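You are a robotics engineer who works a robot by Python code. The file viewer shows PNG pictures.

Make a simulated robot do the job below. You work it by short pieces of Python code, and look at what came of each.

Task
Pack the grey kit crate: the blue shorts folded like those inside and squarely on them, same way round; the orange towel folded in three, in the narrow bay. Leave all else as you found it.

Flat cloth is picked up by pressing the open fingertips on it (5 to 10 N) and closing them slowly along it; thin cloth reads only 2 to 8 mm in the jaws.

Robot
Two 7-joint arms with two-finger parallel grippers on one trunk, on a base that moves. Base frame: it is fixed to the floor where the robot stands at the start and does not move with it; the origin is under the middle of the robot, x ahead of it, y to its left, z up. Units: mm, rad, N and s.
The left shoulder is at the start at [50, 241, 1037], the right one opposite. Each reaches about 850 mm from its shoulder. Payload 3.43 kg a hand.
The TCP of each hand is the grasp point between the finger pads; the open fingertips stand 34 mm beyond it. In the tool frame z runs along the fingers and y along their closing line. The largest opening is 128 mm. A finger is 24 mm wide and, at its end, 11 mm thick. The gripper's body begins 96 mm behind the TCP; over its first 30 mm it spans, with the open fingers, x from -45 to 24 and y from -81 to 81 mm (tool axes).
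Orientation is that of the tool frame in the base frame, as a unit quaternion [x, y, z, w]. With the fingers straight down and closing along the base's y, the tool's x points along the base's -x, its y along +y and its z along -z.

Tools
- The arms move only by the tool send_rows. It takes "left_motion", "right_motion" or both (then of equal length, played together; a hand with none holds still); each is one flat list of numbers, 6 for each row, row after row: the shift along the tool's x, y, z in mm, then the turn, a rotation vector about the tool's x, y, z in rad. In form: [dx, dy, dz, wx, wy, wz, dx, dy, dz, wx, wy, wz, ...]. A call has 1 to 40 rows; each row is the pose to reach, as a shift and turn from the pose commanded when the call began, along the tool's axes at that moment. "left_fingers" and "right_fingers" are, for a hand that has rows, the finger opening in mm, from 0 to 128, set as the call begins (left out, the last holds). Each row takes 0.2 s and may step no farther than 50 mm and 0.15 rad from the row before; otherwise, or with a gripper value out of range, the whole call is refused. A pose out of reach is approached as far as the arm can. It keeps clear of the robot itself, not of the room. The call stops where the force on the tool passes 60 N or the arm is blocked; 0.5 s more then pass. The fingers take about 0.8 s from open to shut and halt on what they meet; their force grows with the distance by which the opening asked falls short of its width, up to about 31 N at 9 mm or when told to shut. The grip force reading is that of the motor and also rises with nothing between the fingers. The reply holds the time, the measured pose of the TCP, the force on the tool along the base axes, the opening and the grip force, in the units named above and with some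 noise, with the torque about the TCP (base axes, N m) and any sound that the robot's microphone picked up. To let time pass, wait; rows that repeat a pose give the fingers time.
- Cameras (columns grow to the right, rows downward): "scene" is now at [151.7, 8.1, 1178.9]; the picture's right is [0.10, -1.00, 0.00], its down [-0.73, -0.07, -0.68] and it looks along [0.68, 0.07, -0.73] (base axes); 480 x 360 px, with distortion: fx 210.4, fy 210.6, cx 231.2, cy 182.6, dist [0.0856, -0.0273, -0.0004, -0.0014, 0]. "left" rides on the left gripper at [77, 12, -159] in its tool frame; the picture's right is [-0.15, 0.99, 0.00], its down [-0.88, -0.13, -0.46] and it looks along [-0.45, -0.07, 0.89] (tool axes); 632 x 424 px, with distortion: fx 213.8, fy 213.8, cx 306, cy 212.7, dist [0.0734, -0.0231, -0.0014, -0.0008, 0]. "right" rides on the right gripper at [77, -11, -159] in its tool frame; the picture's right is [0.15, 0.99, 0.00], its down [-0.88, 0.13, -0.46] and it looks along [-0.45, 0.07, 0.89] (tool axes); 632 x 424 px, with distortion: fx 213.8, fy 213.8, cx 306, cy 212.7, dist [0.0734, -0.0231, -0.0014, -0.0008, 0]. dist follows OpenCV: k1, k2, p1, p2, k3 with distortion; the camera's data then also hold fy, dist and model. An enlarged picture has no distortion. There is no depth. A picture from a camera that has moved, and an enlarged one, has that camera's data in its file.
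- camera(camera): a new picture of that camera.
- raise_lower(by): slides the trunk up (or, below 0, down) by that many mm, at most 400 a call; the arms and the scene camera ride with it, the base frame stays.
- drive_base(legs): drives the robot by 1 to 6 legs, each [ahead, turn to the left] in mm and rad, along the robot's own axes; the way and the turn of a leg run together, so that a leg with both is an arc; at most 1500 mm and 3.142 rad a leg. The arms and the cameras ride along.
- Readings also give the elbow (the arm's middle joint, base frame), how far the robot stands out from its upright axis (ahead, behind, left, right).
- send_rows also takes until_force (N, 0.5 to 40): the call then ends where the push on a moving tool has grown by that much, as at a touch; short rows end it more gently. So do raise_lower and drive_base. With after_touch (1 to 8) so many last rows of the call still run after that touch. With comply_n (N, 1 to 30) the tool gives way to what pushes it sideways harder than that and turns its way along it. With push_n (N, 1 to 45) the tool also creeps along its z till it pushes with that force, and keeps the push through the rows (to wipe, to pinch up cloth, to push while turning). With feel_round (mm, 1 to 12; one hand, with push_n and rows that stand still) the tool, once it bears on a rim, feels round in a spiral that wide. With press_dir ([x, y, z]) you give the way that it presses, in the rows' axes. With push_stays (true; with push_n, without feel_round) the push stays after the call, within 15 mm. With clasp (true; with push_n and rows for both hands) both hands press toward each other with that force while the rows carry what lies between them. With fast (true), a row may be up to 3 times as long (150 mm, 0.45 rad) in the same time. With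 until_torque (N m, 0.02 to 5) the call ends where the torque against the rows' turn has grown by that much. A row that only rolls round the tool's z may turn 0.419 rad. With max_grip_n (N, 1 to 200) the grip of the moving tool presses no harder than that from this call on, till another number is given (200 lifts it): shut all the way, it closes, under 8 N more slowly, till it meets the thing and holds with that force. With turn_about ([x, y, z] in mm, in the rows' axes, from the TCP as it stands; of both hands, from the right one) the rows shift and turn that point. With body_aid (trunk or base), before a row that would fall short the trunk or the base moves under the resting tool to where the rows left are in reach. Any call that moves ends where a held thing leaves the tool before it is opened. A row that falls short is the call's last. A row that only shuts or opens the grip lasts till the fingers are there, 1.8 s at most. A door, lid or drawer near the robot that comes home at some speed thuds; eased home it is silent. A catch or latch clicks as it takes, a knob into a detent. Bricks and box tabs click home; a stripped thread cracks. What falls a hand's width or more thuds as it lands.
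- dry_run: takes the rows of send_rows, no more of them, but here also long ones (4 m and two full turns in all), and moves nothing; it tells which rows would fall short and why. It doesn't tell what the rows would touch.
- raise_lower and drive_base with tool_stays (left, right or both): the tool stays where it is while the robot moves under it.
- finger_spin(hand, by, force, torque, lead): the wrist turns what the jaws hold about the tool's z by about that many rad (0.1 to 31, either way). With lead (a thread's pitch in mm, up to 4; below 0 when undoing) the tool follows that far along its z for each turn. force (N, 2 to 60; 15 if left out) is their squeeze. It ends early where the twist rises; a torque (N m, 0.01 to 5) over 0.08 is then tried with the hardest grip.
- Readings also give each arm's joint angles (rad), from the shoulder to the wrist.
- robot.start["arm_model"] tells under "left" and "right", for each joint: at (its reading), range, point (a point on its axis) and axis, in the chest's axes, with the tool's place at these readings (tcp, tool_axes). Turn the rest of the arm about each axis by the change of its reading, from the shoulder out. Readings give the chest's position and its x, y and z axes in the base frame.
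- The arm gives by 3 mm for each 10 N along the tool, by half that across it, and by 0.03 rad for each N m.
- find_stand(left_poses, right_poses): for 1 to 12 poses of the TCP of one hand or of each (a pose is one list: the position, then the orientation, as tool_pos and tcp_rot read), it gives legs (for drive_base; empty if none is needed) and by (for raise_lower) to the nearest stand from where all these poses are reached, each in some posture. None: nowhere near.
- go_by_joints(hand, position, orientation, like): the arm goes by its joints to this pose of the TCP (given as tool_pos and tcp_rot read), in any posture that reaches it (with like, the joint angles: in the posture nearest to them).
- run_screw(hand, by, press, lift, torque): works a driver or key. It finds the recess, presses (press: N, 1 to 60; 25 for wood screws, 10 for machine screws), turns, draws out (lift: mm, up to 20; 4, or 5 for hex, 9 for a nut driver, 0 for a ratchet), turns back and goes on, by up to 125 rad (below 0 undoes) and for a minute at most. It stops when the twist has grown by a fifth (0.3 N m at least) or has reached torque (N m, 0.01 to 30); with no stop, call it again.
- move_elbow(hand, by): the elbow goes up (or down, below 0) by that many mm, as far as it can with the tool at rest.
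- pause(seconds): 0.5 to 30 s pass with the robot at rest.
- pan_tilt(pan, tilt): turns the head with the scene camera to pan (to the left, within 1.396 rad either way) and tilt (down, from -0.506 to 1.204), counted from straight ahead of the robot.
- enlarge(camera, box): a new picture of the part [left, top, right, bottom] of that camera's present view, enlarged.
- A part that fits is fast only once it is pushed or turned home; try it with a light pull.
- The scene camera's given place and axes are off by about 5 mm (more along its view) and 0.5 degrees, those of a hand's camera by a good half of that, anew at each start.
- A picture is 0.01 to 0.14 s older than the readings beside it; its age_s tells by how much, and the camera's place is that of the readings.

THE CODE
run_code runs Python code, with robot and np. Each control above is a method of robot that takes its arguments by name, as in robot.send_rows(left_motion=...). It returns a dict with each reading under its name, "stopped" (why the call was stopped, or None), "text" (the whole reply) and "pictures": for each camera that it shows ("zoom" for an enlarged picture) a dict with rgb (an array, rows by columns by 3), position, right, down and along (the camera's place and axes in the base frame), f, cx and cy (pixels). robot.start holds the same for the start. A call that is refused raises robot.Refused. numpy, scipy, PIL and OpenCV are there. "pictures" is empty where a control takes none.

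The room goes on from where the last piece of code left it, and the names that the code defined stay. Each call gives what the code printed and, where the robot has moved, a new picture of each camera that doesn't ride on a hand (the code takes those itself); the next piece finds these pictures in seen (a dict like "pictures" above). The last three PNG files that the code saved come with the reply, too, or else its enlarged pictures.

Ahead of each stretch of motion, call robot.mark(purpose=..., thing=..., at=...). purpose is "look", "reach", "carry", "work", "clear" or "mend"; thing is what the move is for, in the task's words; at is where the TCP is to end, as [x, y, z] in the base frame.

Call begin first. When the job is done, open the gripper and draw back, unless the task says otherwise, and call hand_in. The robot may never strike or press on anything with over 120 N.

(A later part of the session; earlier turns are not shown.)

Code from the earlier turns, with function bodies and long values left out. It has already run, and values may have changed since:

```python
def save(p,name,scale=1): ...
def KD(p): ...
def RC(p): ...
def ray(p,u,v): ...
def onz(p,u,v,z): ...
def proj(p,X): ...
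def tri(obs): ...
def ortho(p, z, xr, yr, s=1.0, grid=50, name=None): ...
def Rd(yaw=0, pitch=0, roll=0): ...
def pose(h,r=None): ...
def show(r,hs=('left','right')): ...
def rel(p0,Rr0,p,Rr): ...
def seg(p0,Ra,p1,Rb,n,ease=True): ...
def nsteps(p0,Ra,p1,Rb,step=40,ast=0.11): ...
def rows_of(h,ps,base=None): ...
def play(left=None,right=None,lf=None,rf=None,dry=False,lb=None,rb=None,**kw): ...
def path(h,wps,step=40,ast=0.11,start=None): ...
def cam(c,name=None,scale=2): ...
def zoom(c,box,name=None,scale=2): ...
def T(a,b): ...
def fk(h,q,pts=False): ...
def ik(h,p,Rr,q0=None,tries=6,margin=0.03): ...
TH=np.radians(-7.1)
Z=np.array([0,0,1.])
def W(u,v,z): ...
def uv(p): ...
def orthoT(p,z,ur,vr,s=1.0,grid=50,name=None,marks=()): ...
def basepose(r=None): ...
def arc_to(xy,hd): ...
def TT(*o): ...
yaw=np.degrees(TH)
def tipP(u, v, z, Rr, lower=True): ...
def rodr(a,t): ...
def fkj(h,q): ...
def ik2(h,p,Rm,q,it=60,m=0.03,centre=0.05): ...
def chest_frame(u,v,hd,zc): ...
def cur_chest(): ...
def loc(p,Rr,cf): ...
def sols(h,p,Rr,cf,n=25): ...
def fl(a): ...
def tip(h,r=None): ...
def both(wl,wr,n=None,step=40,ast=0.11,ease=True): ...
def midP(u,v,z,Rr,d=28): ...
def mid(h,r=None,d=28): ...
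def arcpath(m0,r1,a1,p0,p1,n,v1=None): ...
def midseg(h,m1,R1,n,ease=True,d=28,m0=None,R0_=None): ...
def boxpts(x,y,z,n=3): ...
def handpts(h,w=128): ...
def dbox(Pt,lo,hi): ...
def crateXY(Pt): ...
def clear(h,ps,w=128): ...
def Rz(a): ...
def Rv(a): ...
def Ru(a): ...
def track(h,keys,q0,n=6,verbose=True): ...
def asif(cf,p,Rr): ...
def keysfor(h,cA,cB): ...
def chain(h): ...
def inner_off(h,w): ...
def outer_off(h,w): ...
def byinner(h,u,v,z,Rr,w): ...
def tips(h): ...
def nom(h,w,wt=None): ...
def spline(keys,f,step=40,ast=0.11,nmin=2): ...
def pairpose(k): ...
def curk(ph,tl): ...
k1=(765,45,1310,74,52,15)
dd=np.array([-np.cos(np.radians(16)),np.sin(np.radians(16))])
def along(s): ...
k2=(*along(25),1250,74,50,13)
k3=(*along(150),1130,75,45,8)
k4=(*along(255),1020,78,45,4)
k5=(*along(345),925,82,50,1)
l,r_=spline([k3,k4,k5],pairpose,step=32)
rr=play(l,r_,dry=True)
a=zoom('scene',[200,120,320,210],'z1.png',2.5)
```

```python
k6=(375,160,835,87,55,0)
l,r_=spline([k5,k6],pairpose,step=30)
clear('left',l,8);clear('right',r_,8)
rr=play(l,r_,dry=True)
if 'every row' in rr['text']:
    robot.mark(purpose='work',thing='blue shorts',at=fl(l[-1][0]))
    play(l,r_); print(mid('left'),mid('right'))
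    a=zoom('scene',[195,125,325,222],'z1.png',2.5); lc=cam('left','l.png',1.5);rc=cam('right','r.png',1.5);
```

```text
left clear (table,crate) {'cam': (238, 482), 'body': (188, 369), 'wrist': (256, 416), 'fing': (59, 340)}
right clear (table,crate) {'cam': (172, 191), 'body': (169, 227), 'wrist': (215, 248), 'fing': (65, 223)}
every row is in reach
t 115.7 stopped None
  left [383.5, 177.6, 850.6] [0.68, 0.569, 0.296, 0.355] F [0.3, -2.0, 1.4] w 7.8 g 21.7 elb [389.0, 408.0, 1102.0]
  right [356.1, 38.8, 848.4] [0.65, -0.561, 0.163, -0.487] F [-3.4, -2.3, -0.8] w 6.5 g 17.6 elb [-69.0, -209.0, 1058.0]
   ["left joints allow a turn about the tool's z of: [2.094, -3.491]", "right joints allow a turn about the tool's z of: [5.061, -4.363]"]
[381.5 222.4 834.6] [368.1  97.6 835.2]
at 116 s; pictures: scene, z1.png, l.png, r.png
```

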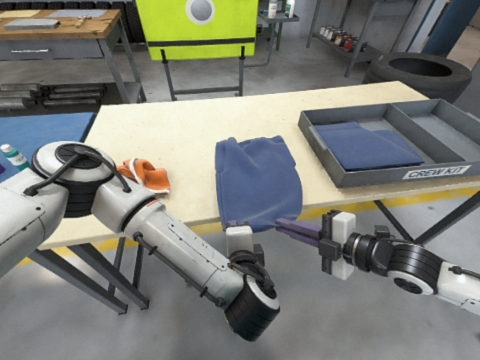

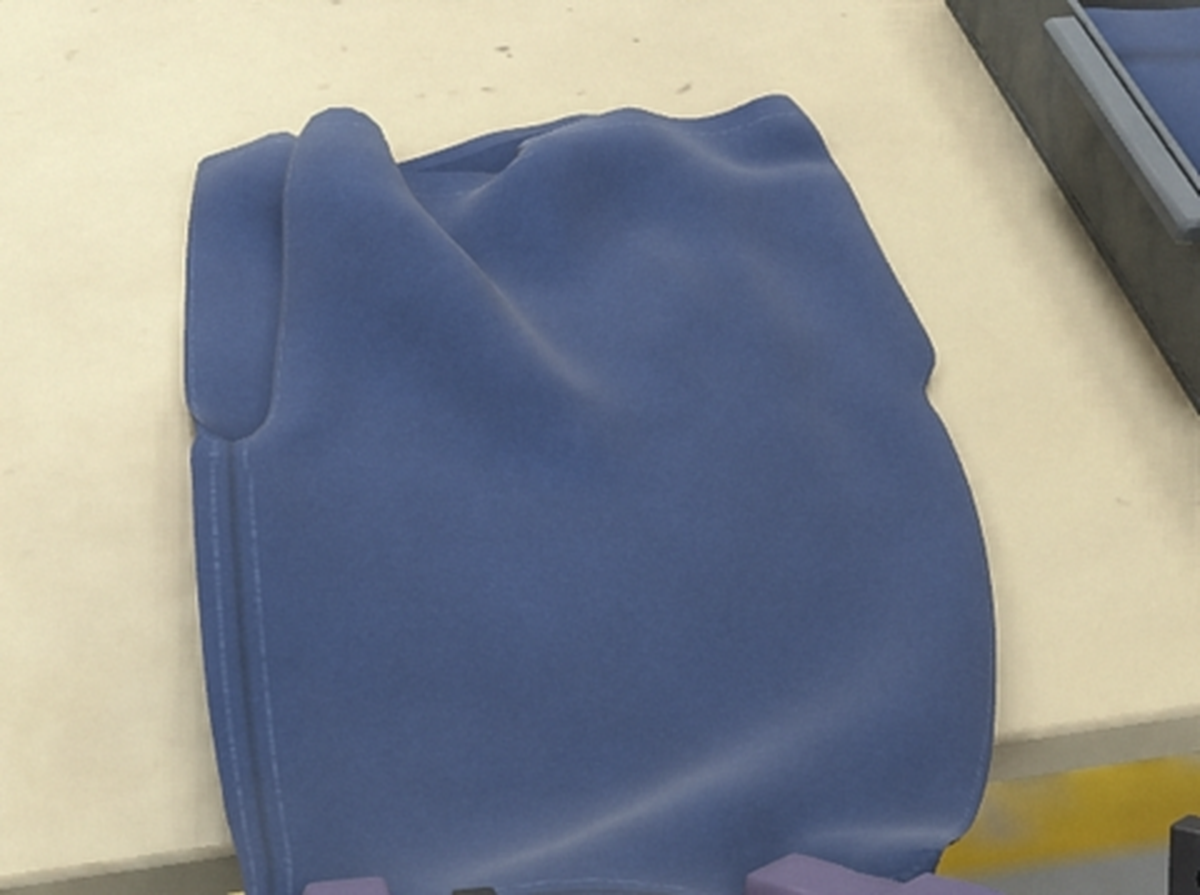

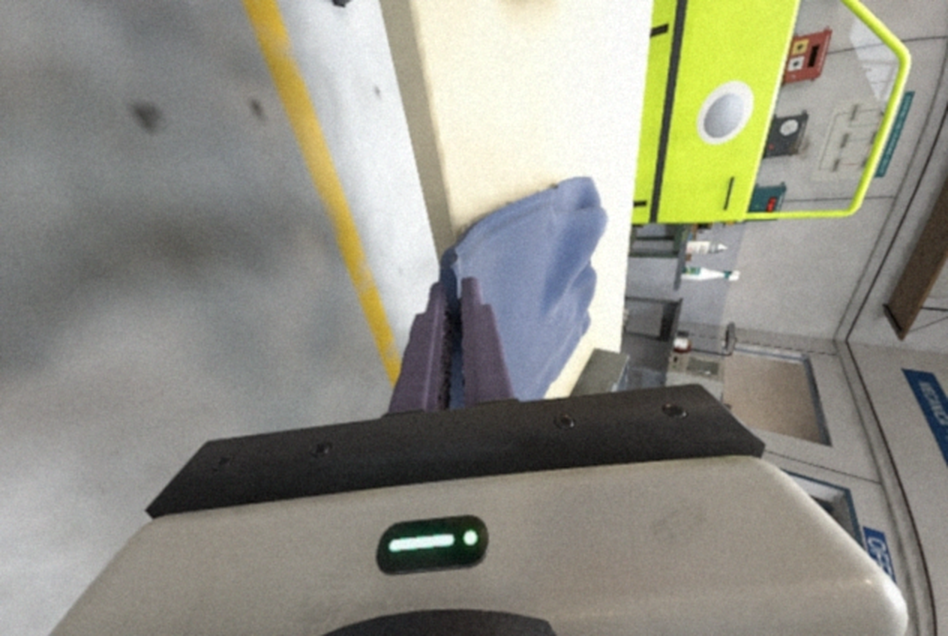

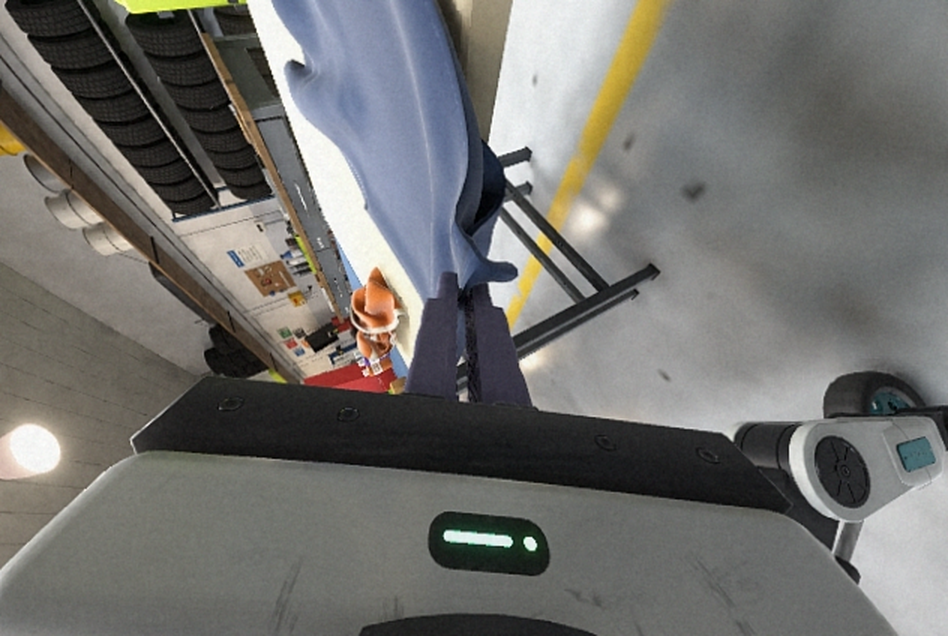

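```python
orthoT(a,808,(400,860),(-130,320),2.2,grid=25,name='o1.png')
zoom('right',[170,0,400,230],'z1.png',2); b=basepose(); print(uv([b[0],b[1],0]),np.degrees(b[2]-TH))
```

```text
[-64.1 305.7   0. ] -15.130762451075942
at 116 s; pictures: o1.png, z1.png
```

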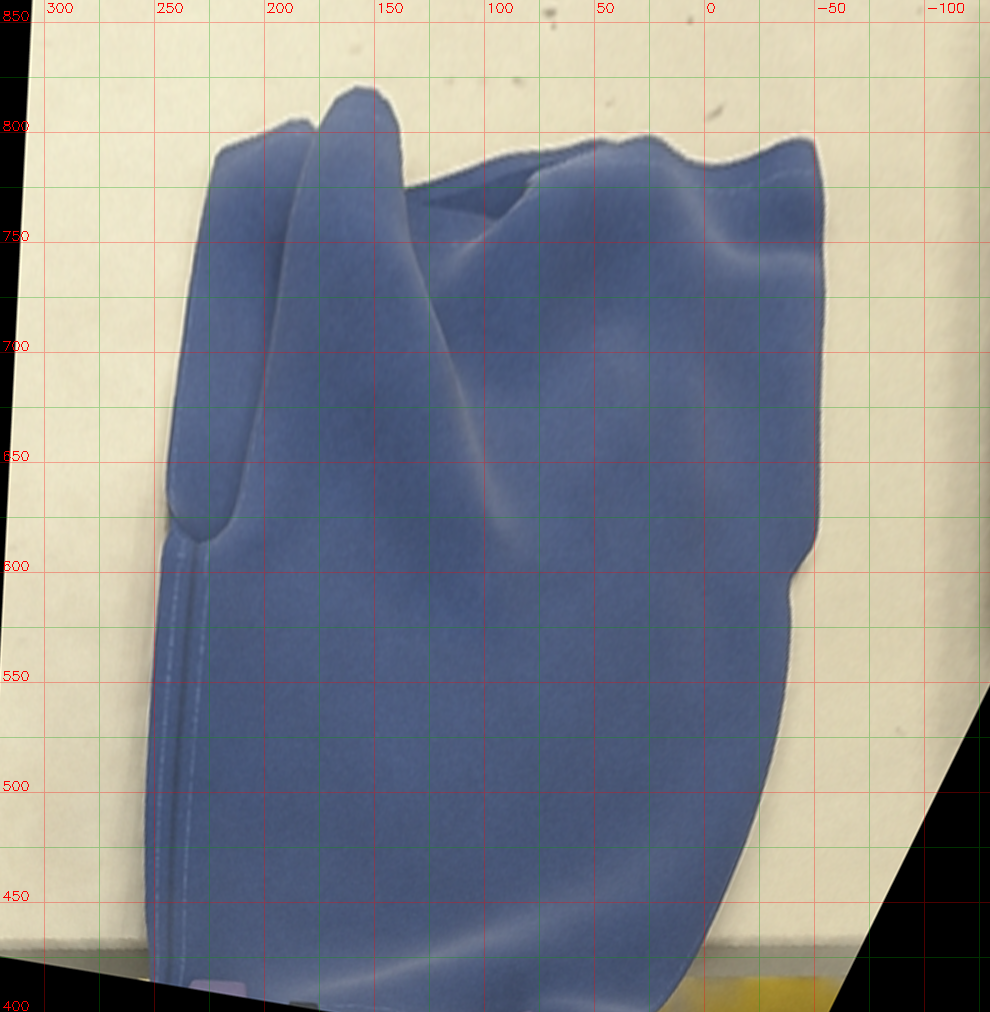

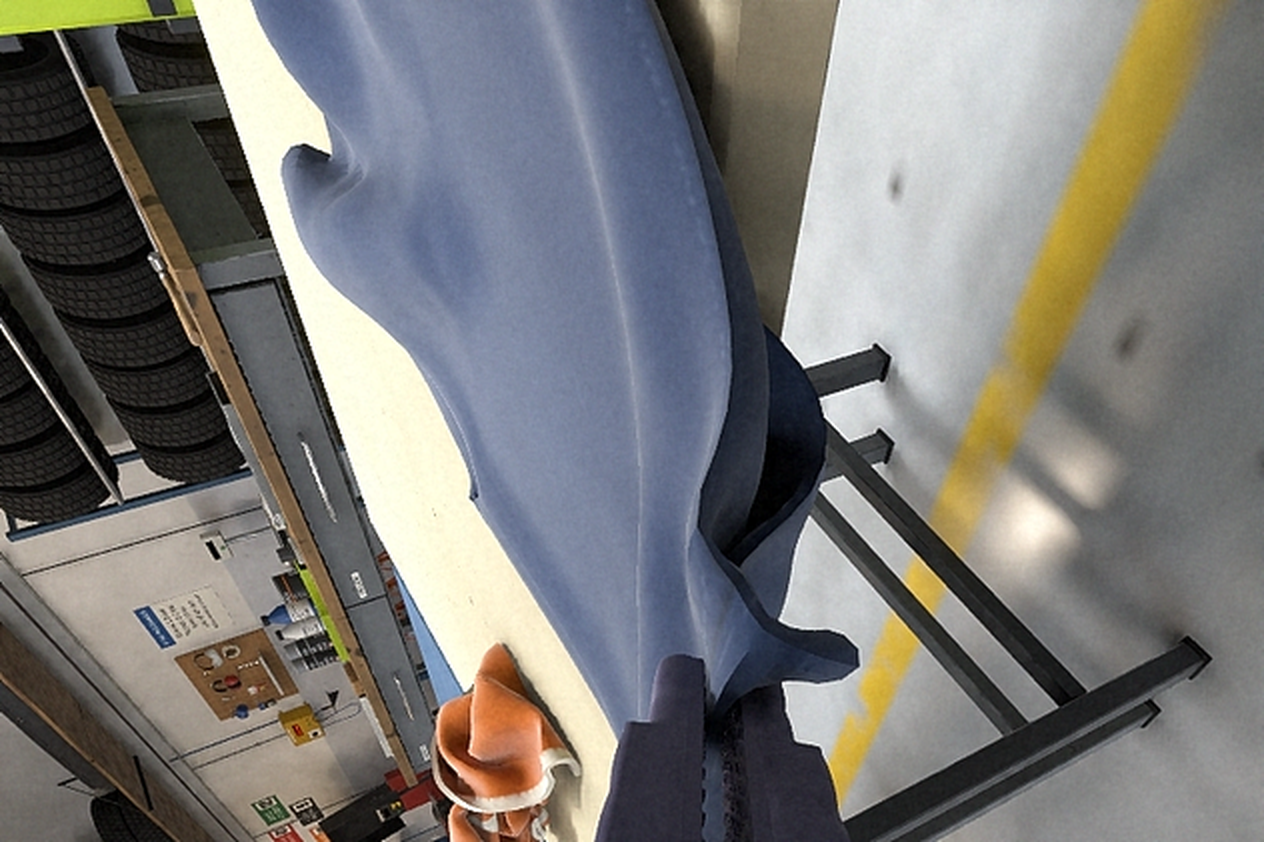

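```python
zq=zoom('right',[170,0,400,230])
for nm,(x,y) in {'lower at table edge':(765,325),'lower belly':(826,430),'lower2':(770,520),'upper':(728,380),'upper0':(640,10)}.items():
    o,d=ray(zq,x/2,y/2); print(nm,[uv(o+d*t) for t in (200,230,260)], uv(onz(zq,x/2,y/2,803)))
print(uv(zq['position']))
k7=(335,165,900,87,40,0); k8=(300,175,985,87,20,0)
l,r_=spline([k6,k7,k8],pairpose,step=25)
clear('left',l,8);clear('right',r_,8)
rr=play(l,r_,dry=True)
```

```text
lower at table edge [array([413. ,  33.1, 801.7]), array([433.4,  48.3, 785.8]), array([453.8,  63.5, 769.9])] [411.3  31.8 803. ]
lower belly [array([394.2,  48. , 794.7]), array([411.8,  65.5, 777.8]), array([429.4,  82.9, 760.9])] [385.6  39.5 803. ]
lower2 [array([389.7,  64.6, 809.5]), array([406.6,  84.5, 794.8]), array([423.6, 104.5, 780.1])] [397.2  73.4 803. ]
upper [array([411.9,  42.8, 810.4]), array([432.1,  59.5, 795.8]), array([452.3,  76.2, 781.2])] [422.1  51.3 803. ]
upper0 [array([444.7,  -9.7, 815.8]), array([469.9,  -0.9, 802. ]), array([495.1,   7.9, 788.3])] [468.1  -1.5 803. ]
[277.  -68.4 907.5]
left clear (table,crate) {'cam': (249, 499), 'body': (198, 382), 'wrist': (266, 436), 'fing': (69, 368)}
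right clear (table,crate) {'cam': (181, 203), 'body': (178, 235), 'wrist': (225, 263), 'fing': (75, 249)}
every row is in reach
at 116 s; pictures: scene, 238_zoom.png
```

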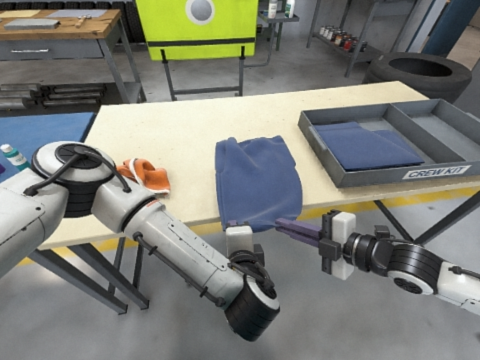

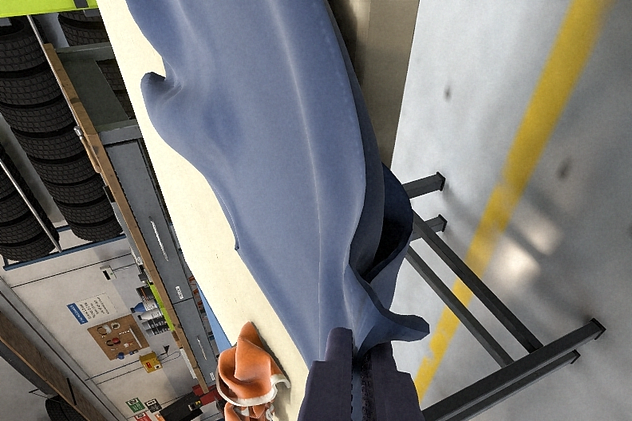

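```python
p,Rr=pose('right'); zt=Rr.as_matrix()[:,2]
RP=Rd(yaw,33)
w1=[(p,Rr)]*2+[(p-25*zt,Rr),(p-60*zt+10*Z,Rr)]
wp=[(W(450,20,960),Rd(yaw+40,50)),(tipP(640,170,900,RP),RP),(tipP(652,180,850,RP),RP)]
r_=w1+path('right',wp,step=42,ast=0.12,start=w1[-1]); print(len(r_))
clear('right',r_,34)
rr=play(None,r_,dry=True)
play(None,[r_[3],wp[0],wp[2],(tipP(652,180,805,RP),RP),(tipP(652,220,850,RP),RP)],dry=True)
if 'every row' in rr['text']:
    robot.mark(purpose='mend',thing='blue shorts',at=fl(r_[-1][0]))
    play(None,r_,rf=34); print(tip('right'))
    a=zoom('scene',[195,125,335,260],'z1.png',2.5); rc=cam('right','r.png',2); lc=cam('left','l.png',1.5)
```

```text
23
right clear (table,crate) {'cam': (155, 190), 'body': (152, 151), 'wrist': (199, 221), 'fing': (50, 155)}
right hand would fall short: row 23 (row 23: the arm would meet the robot's body; short by 14.0 mm and 0.0 rad; the last pose is in reach with the trunk moved by -50.0 mm; with body_aid the robot looks for a place from which the rows are in reach)
right hand would fall short: row 3, 4, 5 (row 3: the arm is stretched; short by 6.0 mm and 0.017 rad; no clear posture reaches the last pose from here; it does with the base 100.0 mm ahead and 0.0 to the left; with body_aid the robot looks for a place from which the rows are in reach)
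at 116 s; pictures: scene
```

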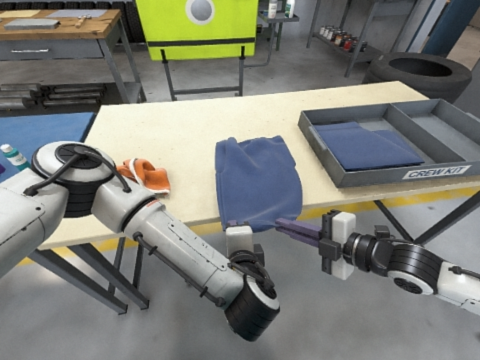

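```python
b=basepose(); bu=uv([b[0],b[1],0]); cf=chest_frame(bu[0],bu[1],-1,1187)
chk=[r_[3],wp[0],wp[2],(tipP(652,180,805,RP),RP),(tipP(652,220,850,RP),RP)]
rr=play([asif(cf,*pose('left'))]*5,[asif(cf,*x) for x in chk],dry=True)
if 'every row' in rr['text']:
    robot.mark(purpose='mend',thing='blue shorts',at=fl(r_[-1][0]))
    show(robot.drive_base(legs=[[0,float(np.radians(14))]],tool_stays='both'))
    rr=play(None,r_,dry=True)
    if 'every row' in rr['text']:
        play(None,r_,rf=34); print(tip('right'))
        a=zoom('scene',[225,125,375,265],'z1.png',2.5); rc=cam('right','r.png',2); lc=cam('left','l.png',1.5)
```

```text
every row is in reach
t 118.5 stopped None
  left [383.6, 176.9, 850.9] [0.679, 0.57, 0.297, 0.354] F [-0.4, 1.6, 2.3] w 7.8 g 21.8 elb [340.0, 446.0, 1102.0]
  right [355.0, 38.4, 848.9] [0.648, -0.561, 0.166, -0.487] F [-2.1, -1.5, 0.8] w 6.5 g 17.0 elb [-57.0, -217.0, 1077.0]
every row is in reach
t 124.6 stopped None
  right [661.2, 99.0, 885.0] [0.059, 0.957, -0.018, 0.284] F [-1.9, -0.7, 0.4] w 33.6 g 0.1 elb [254.0, 13.0, 1037.0]
   ["right joints allow a turn about the tool's z of: [2.793, -3.84]"]
[652.4 179.9 850. ]
at 125 s; pictures: scene, z1.png, r.png, l.png
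```

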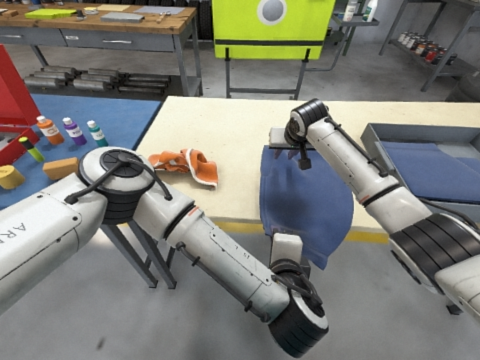

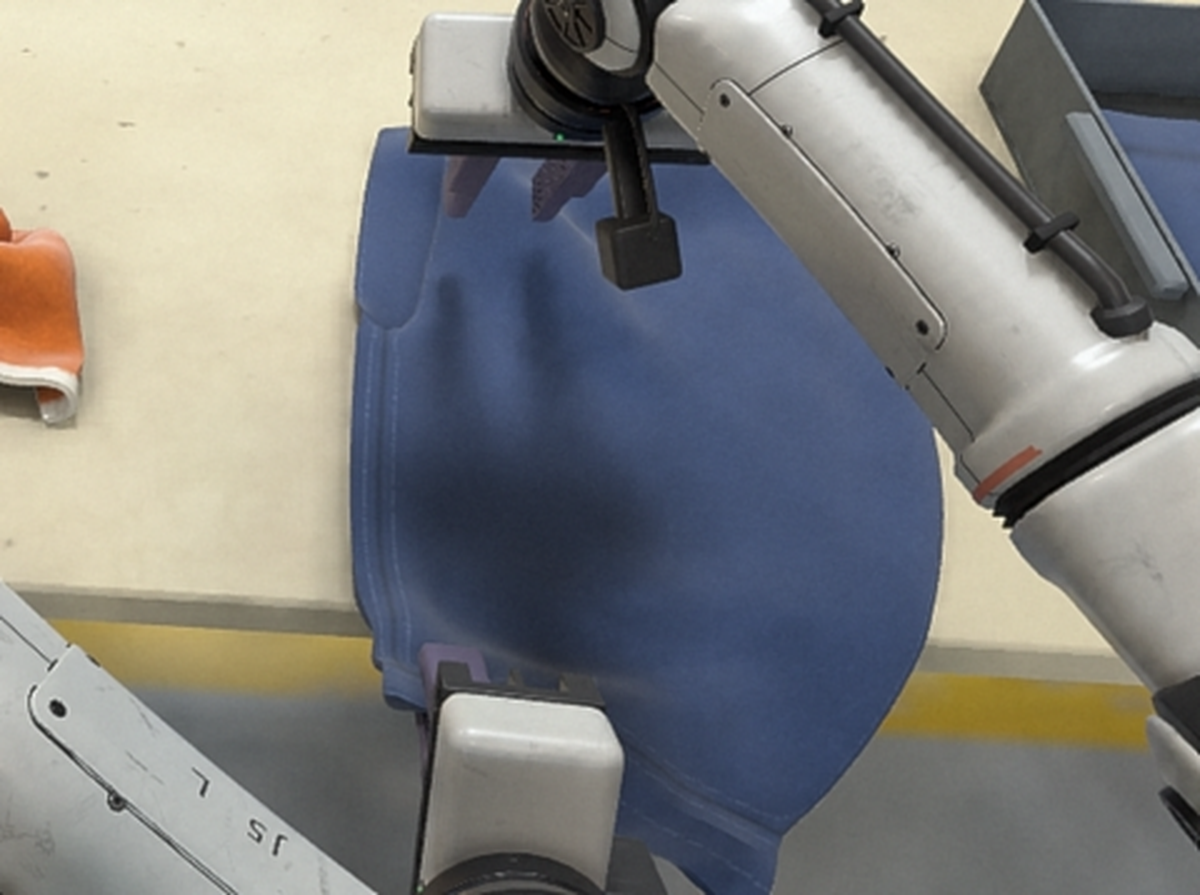

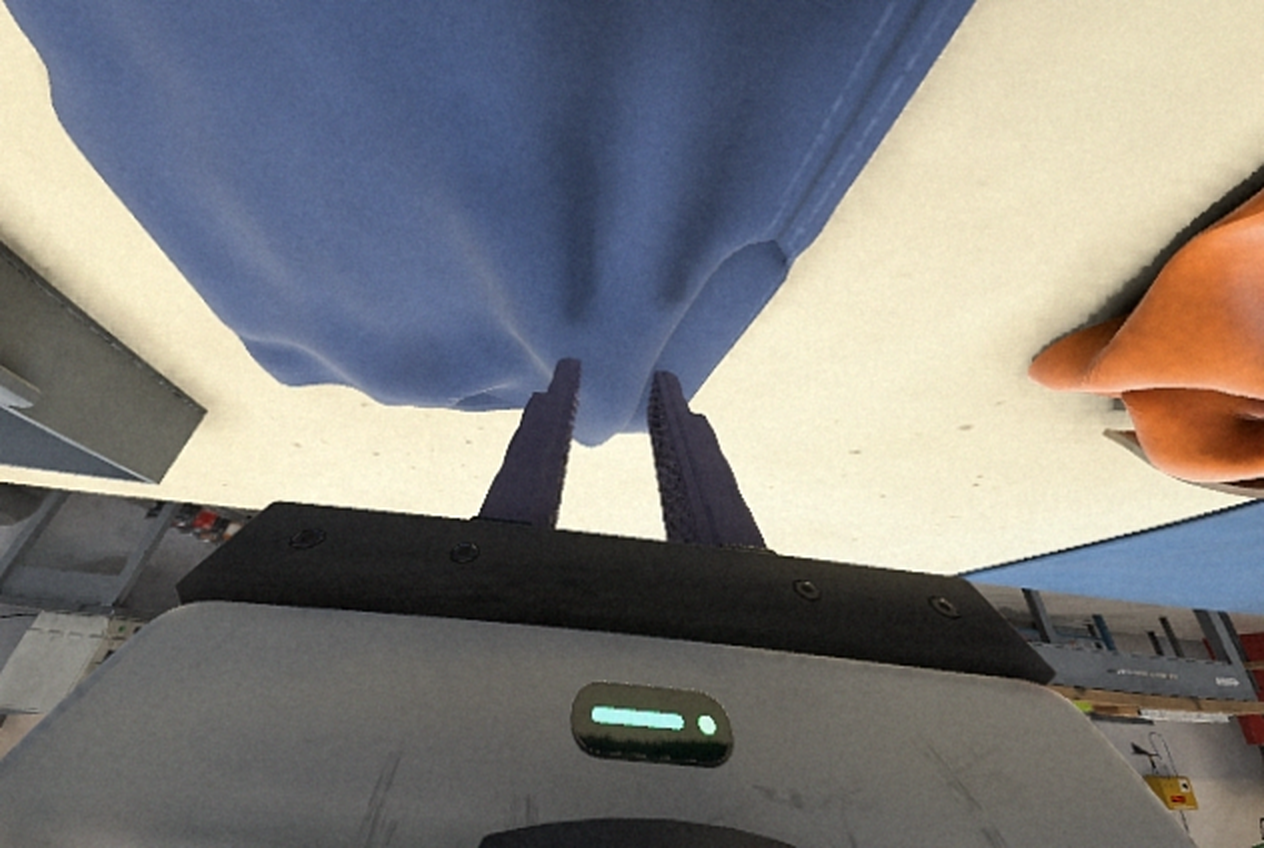

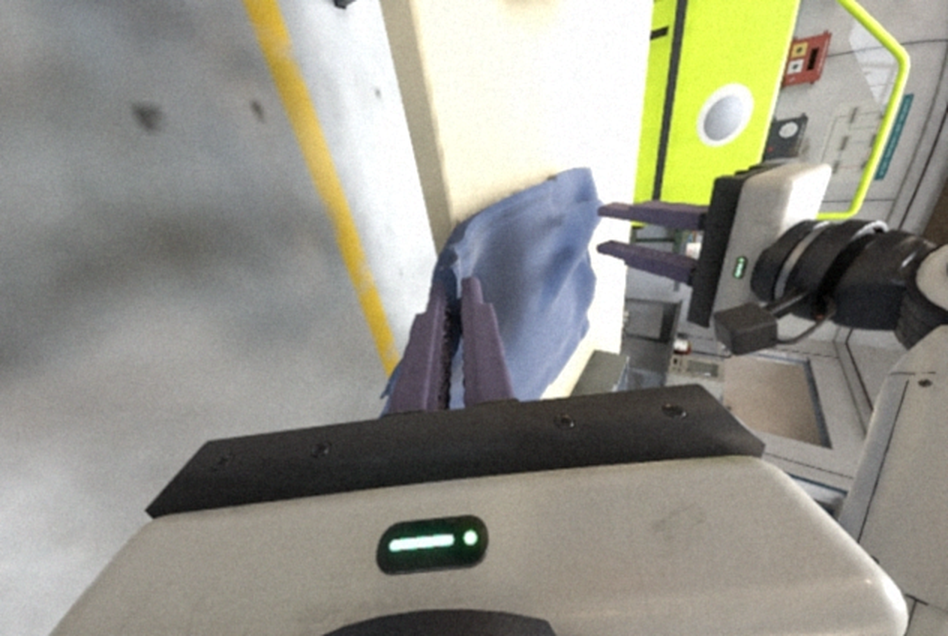

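```python
orthoT(rc,808,(430,860),(-130,320),2.2,grid=25,name='o1.png');orthoT(a,808,(300,860),(-130,320),1.8,grid=25,name='o2.png');
```

```text
at 125 s; pictures: o1.png, o2.png
```

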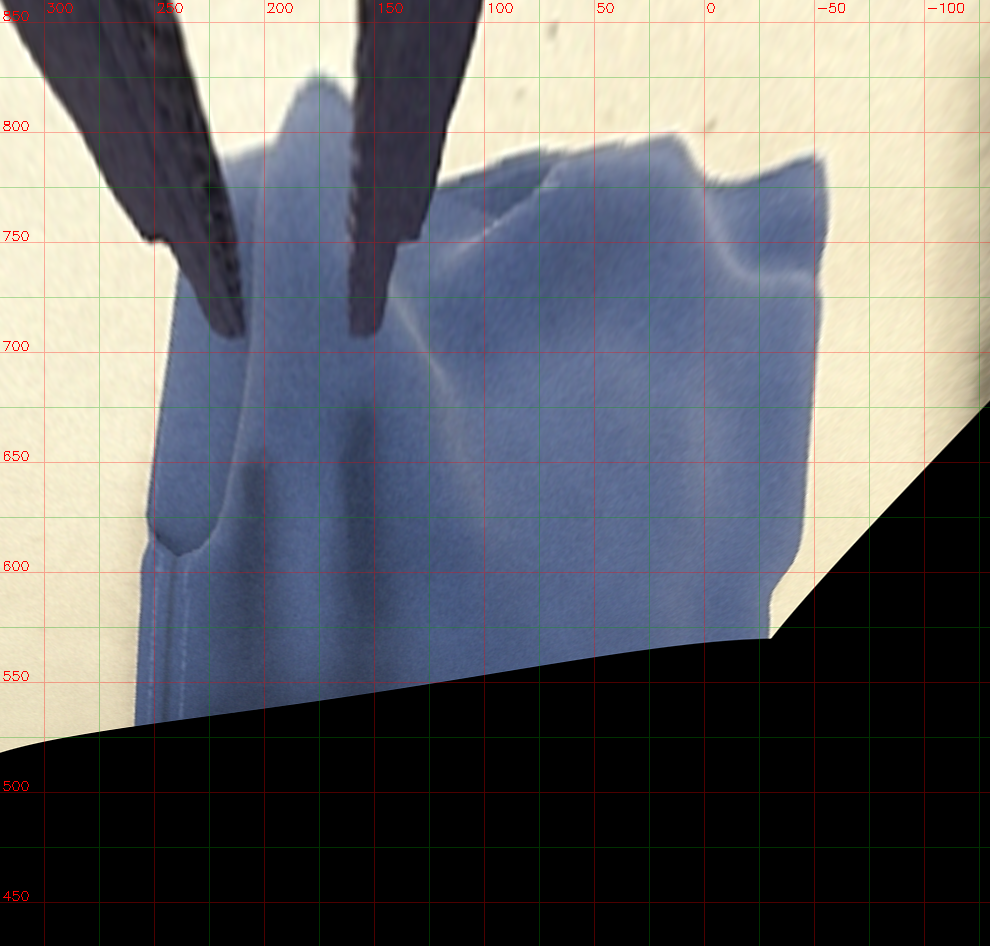

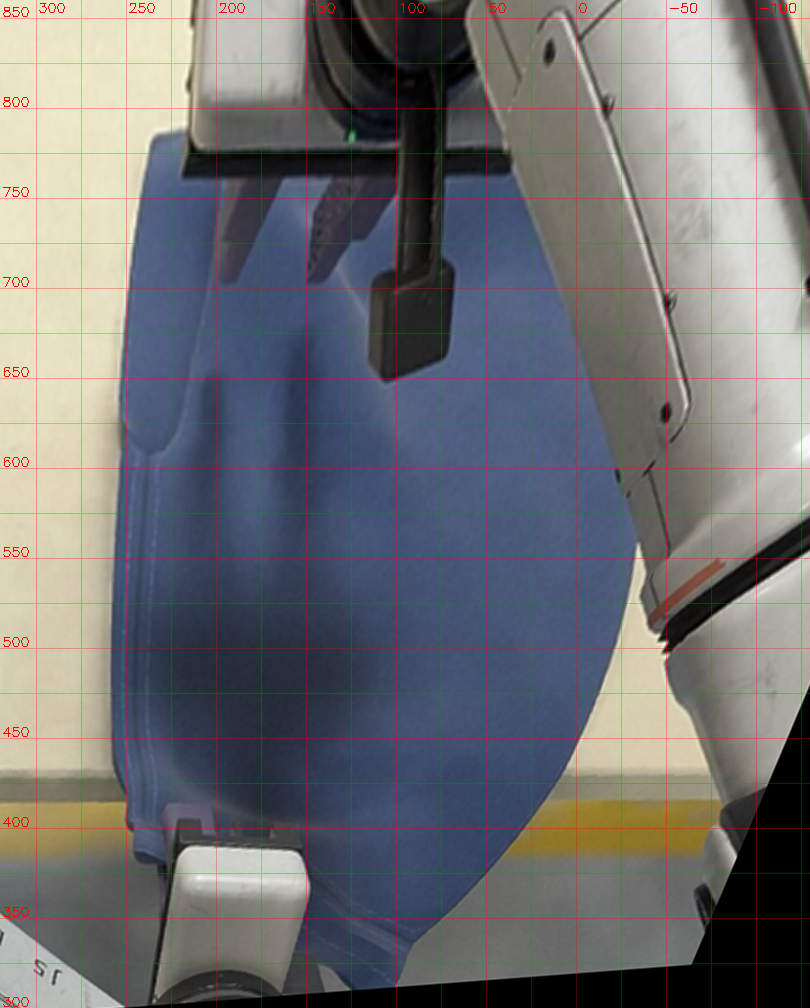

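```python
robot.mark(purpose='mend',thing='blue shorts',at=fl(tipP(646,184,806,RP)))
play(None,path('right',[(tipP(646,184,822,RP),RP)]))
play(None,[(tipP(646,184,z,RP),RP) for z in (818,814,811,808,806,804,802)],until_force=5); print(tip('right'))
show(robot.send_rows(right_motion=[0]*6,push_n=7),['right'])
w=34
for w2 in (20,0):
    d=(w-max(w2,4))/2
    show(robot.send_rows(right_motion=[0,-d,0,0,0,0],right_fingers=w2,push_n=7),['right']); w=w2
print(tip('right'))
zoom('right',[220,90,440,240],'r.png',1.7);
```

```text
t 125.2 stopped None
  right [655.6, 103.7, 857.1] [0.059, 0.956, -0.018, 0.285] F [-0.5, -1.7, 0.0] w 33.6 g 0.0 elb [247.0, 15.0, 1024.0]
   ["right joints allow a turn about the tool's z of: [2.793, -3.84]"]
t 127.5 stopped stopped in row 7 (right hand): the force on the tool changed by as much as was asked; the commanded pose now lies on the row's line, as far along as the tool got
  right [655.2, 104.7, 839.7] [0.059, 0.958, -0.017, 0.281] F [-2.2, -1.4, 3.5] w 33.6 g 0.1 elb [246.0, 20.0, 1021.0]
   ["right joints allow a turn about the tool's z of: [2.793, -3.84]", "stopped in row 7 (right hand): the force on the tool changed by as much as was asked; the commanded pose now lies on the row's line, as far along as the tool got"]
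[645.5 184.9 804.6]
t 128.1 stopped None
  right [655.2, 104.6, 839.4] [0.059, 0.958, -0.017, 0.282] F [-2.3, -1.7, 4.8] w 33.6 g 0.1 elb [246.0, 20.0, 1020.0]
   ["right joints allow a turn about the tool's z of: [2.793, -3.84]"]
t 129.1 stopped None
  right [655.1, 97.7, 839.4] [0.058, 0.958, -0.016, 0.281] F [-2.3, -0.4, 4.8] w 20.4 g 2.3 elb [245.0, 16.0, 1020.0]
   ["right joints allow a turn about the tool's z of: [2.793, -3.84]"]
t 129.8 stopped None
  right [654.6, 91.0, 839.4] [0.06, 0.956, -0.016, 0.285] F [-2.5, 0.3, 5.5] w 4.4 g 8.9 elb [242.0, 11.0, 1018.0]
   ["right joints allow a turn about the tool's z of: [2.793, -3.84]"]
[646.9 171.3 804.4]
at 130 s; pictures: scene, r.png
```

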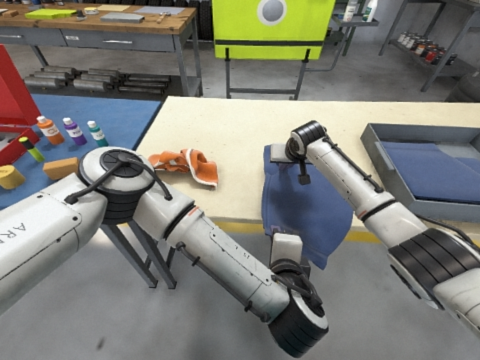

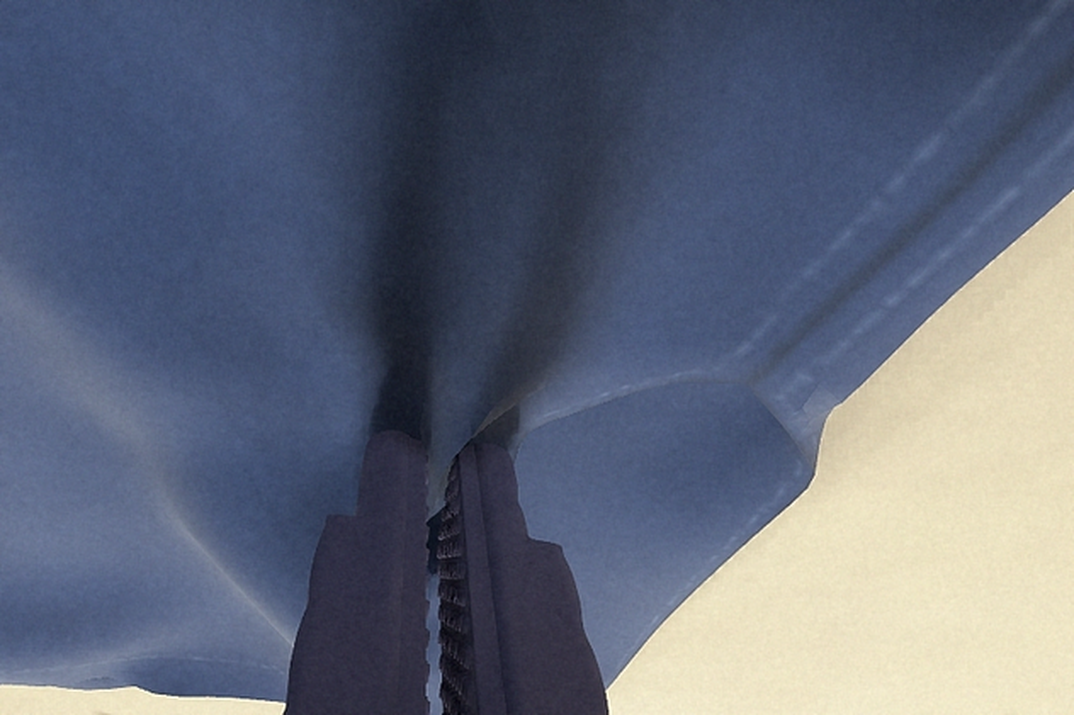

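```python
r_=path('right',[(tipP(648,180,845,RP),RP),(tipP(650,222,850,RP),RP),(tipP(650,226,818,RP),RP)],step=22)
rr=play(None,r_,dry=True)
if 'every row' in rr['text']:
    robot.mark(purpose='mend',thing='blue shorts',at=fl(r_[-1][0]))
    play(None,r_); print(tip('right'))
rc=cam('right','r.png',2); a=zoom('scene',[225,125,375,265],'z1.png',2.5);orthoT(rc,808,(430,860),(-130,320),2.2,grid=25,name='o1.png');
```

```text
every row is in reach
t 131.4 stopped None
  right [664.3, 142.9, 850.5] [0.061, 0.959, -0.017, 0.278] F [-2.0, -2.6, 0.3] w 4.2 g 7.8 elb [259.0, 51.0, 1035.0]
   ["right joints allow a turn about the tool's z of: [2.618, -3.84]"]
[649.6 223.9 815.4]
at 132 s; pictures: scene, r.png, z1.png, o1.png
```

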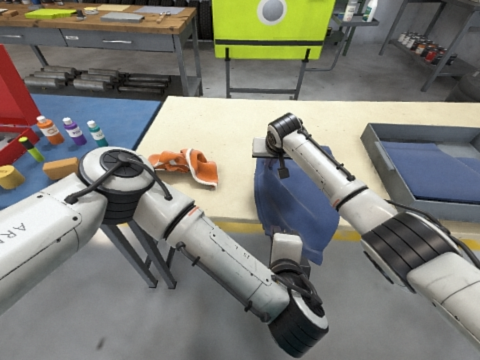

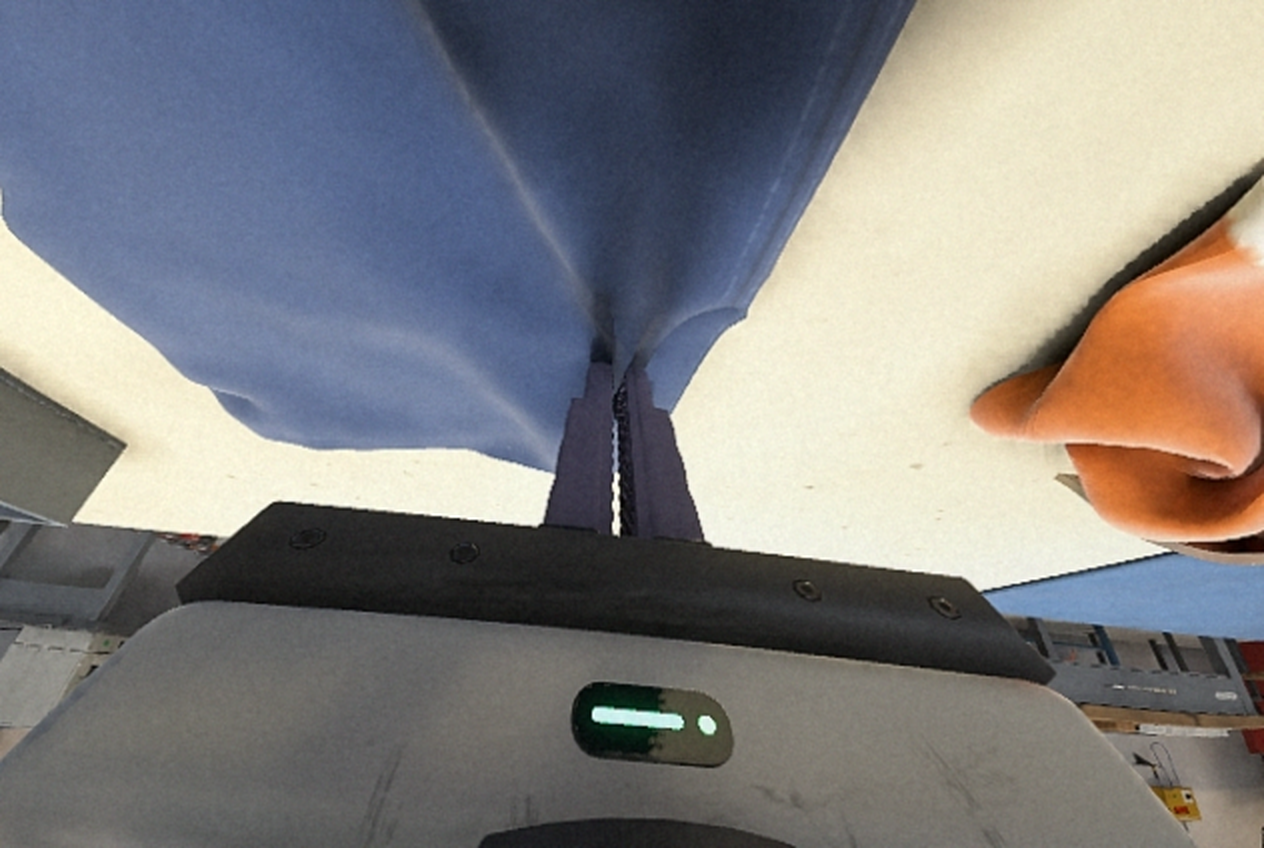

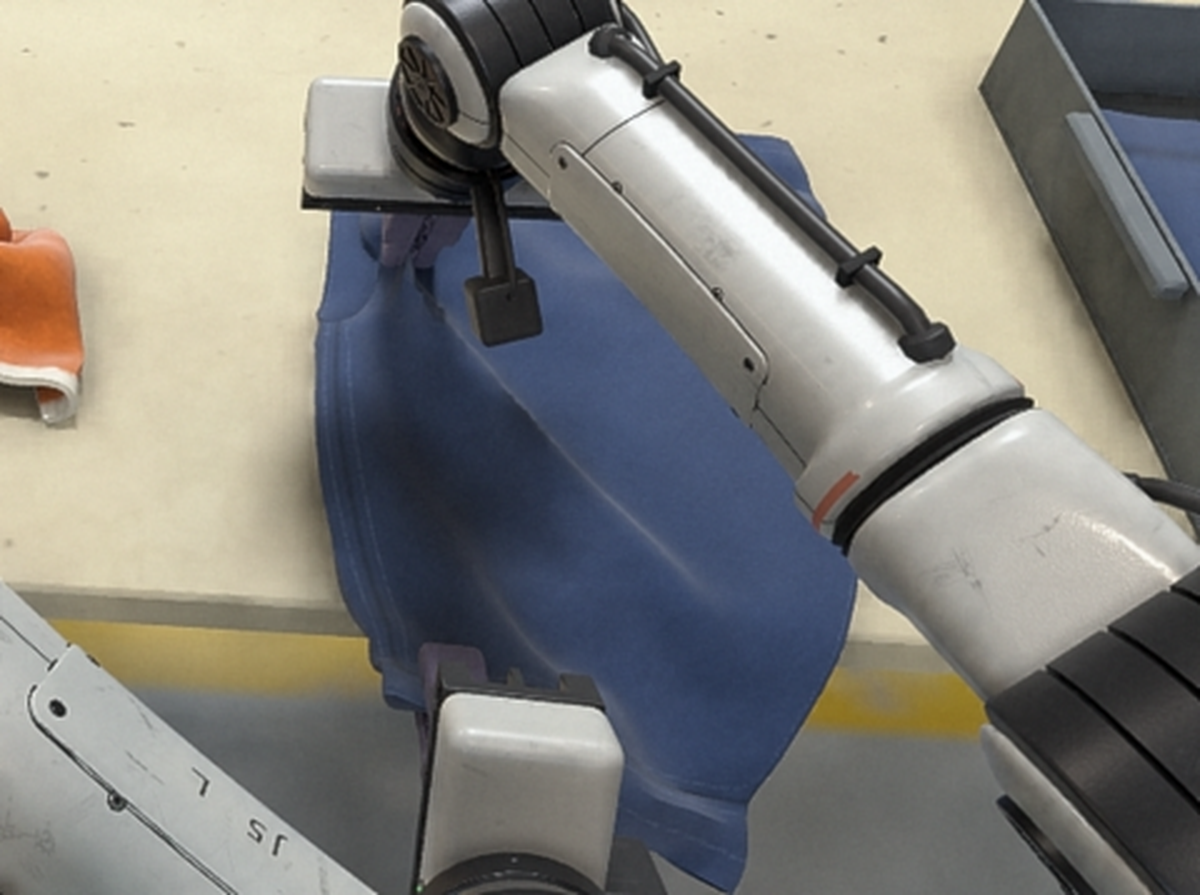

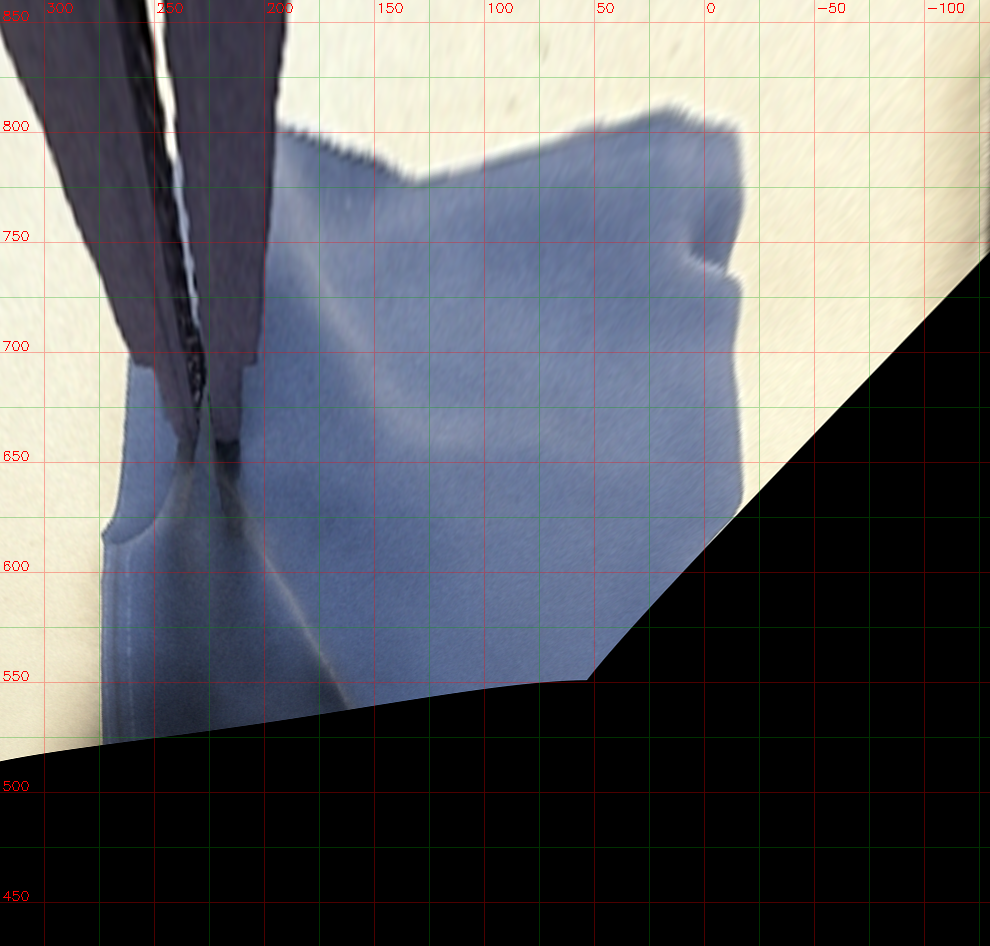

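```python
RQ=Rd(yaw,30)
r_=[(tipP(650,232,814,RP),RP),(tipP(650,242,815,RP),RP),(tipP(650,242,815,RP),RP)]
r_+=path('right',[(tipP(640,235,870,RP),RP),(tipP(600,90,980,RQ),RQ)],step=42,start=r_[-1])
rr=play(None,r_,dry=True)
if 'every row' in rr['text']:
    robot.mark(purpose='clear',thing='blue shorts',at=fl(r_[-1][0]))
    play(None,r_,rf=42); print(tip('right'))
rc=cam('right','r.png',2); a=zoom('scene',[225,125,375,265],'z1.png',2.5);orthoT(rc,808,(430,860),(-130,320),2.2,grid=25,name='o1.png');
```

```text
every row is in reach
t 134.8 stopped None
  right [598.9, 16.3, 1015.3] [0.057, 0.963, -0.016, 0.263] F [-1.9, -1.2, 0.0] w 42.2 g 0.0 elb [241.0, -59.0, 1060.0]
   ["right joints allow a turn about the tool's z of: [3.142, -3.665]"]
[599.2  90.2 979.9]
at 135 s; pictures: scene, r.png, z1.png, o1.png
```

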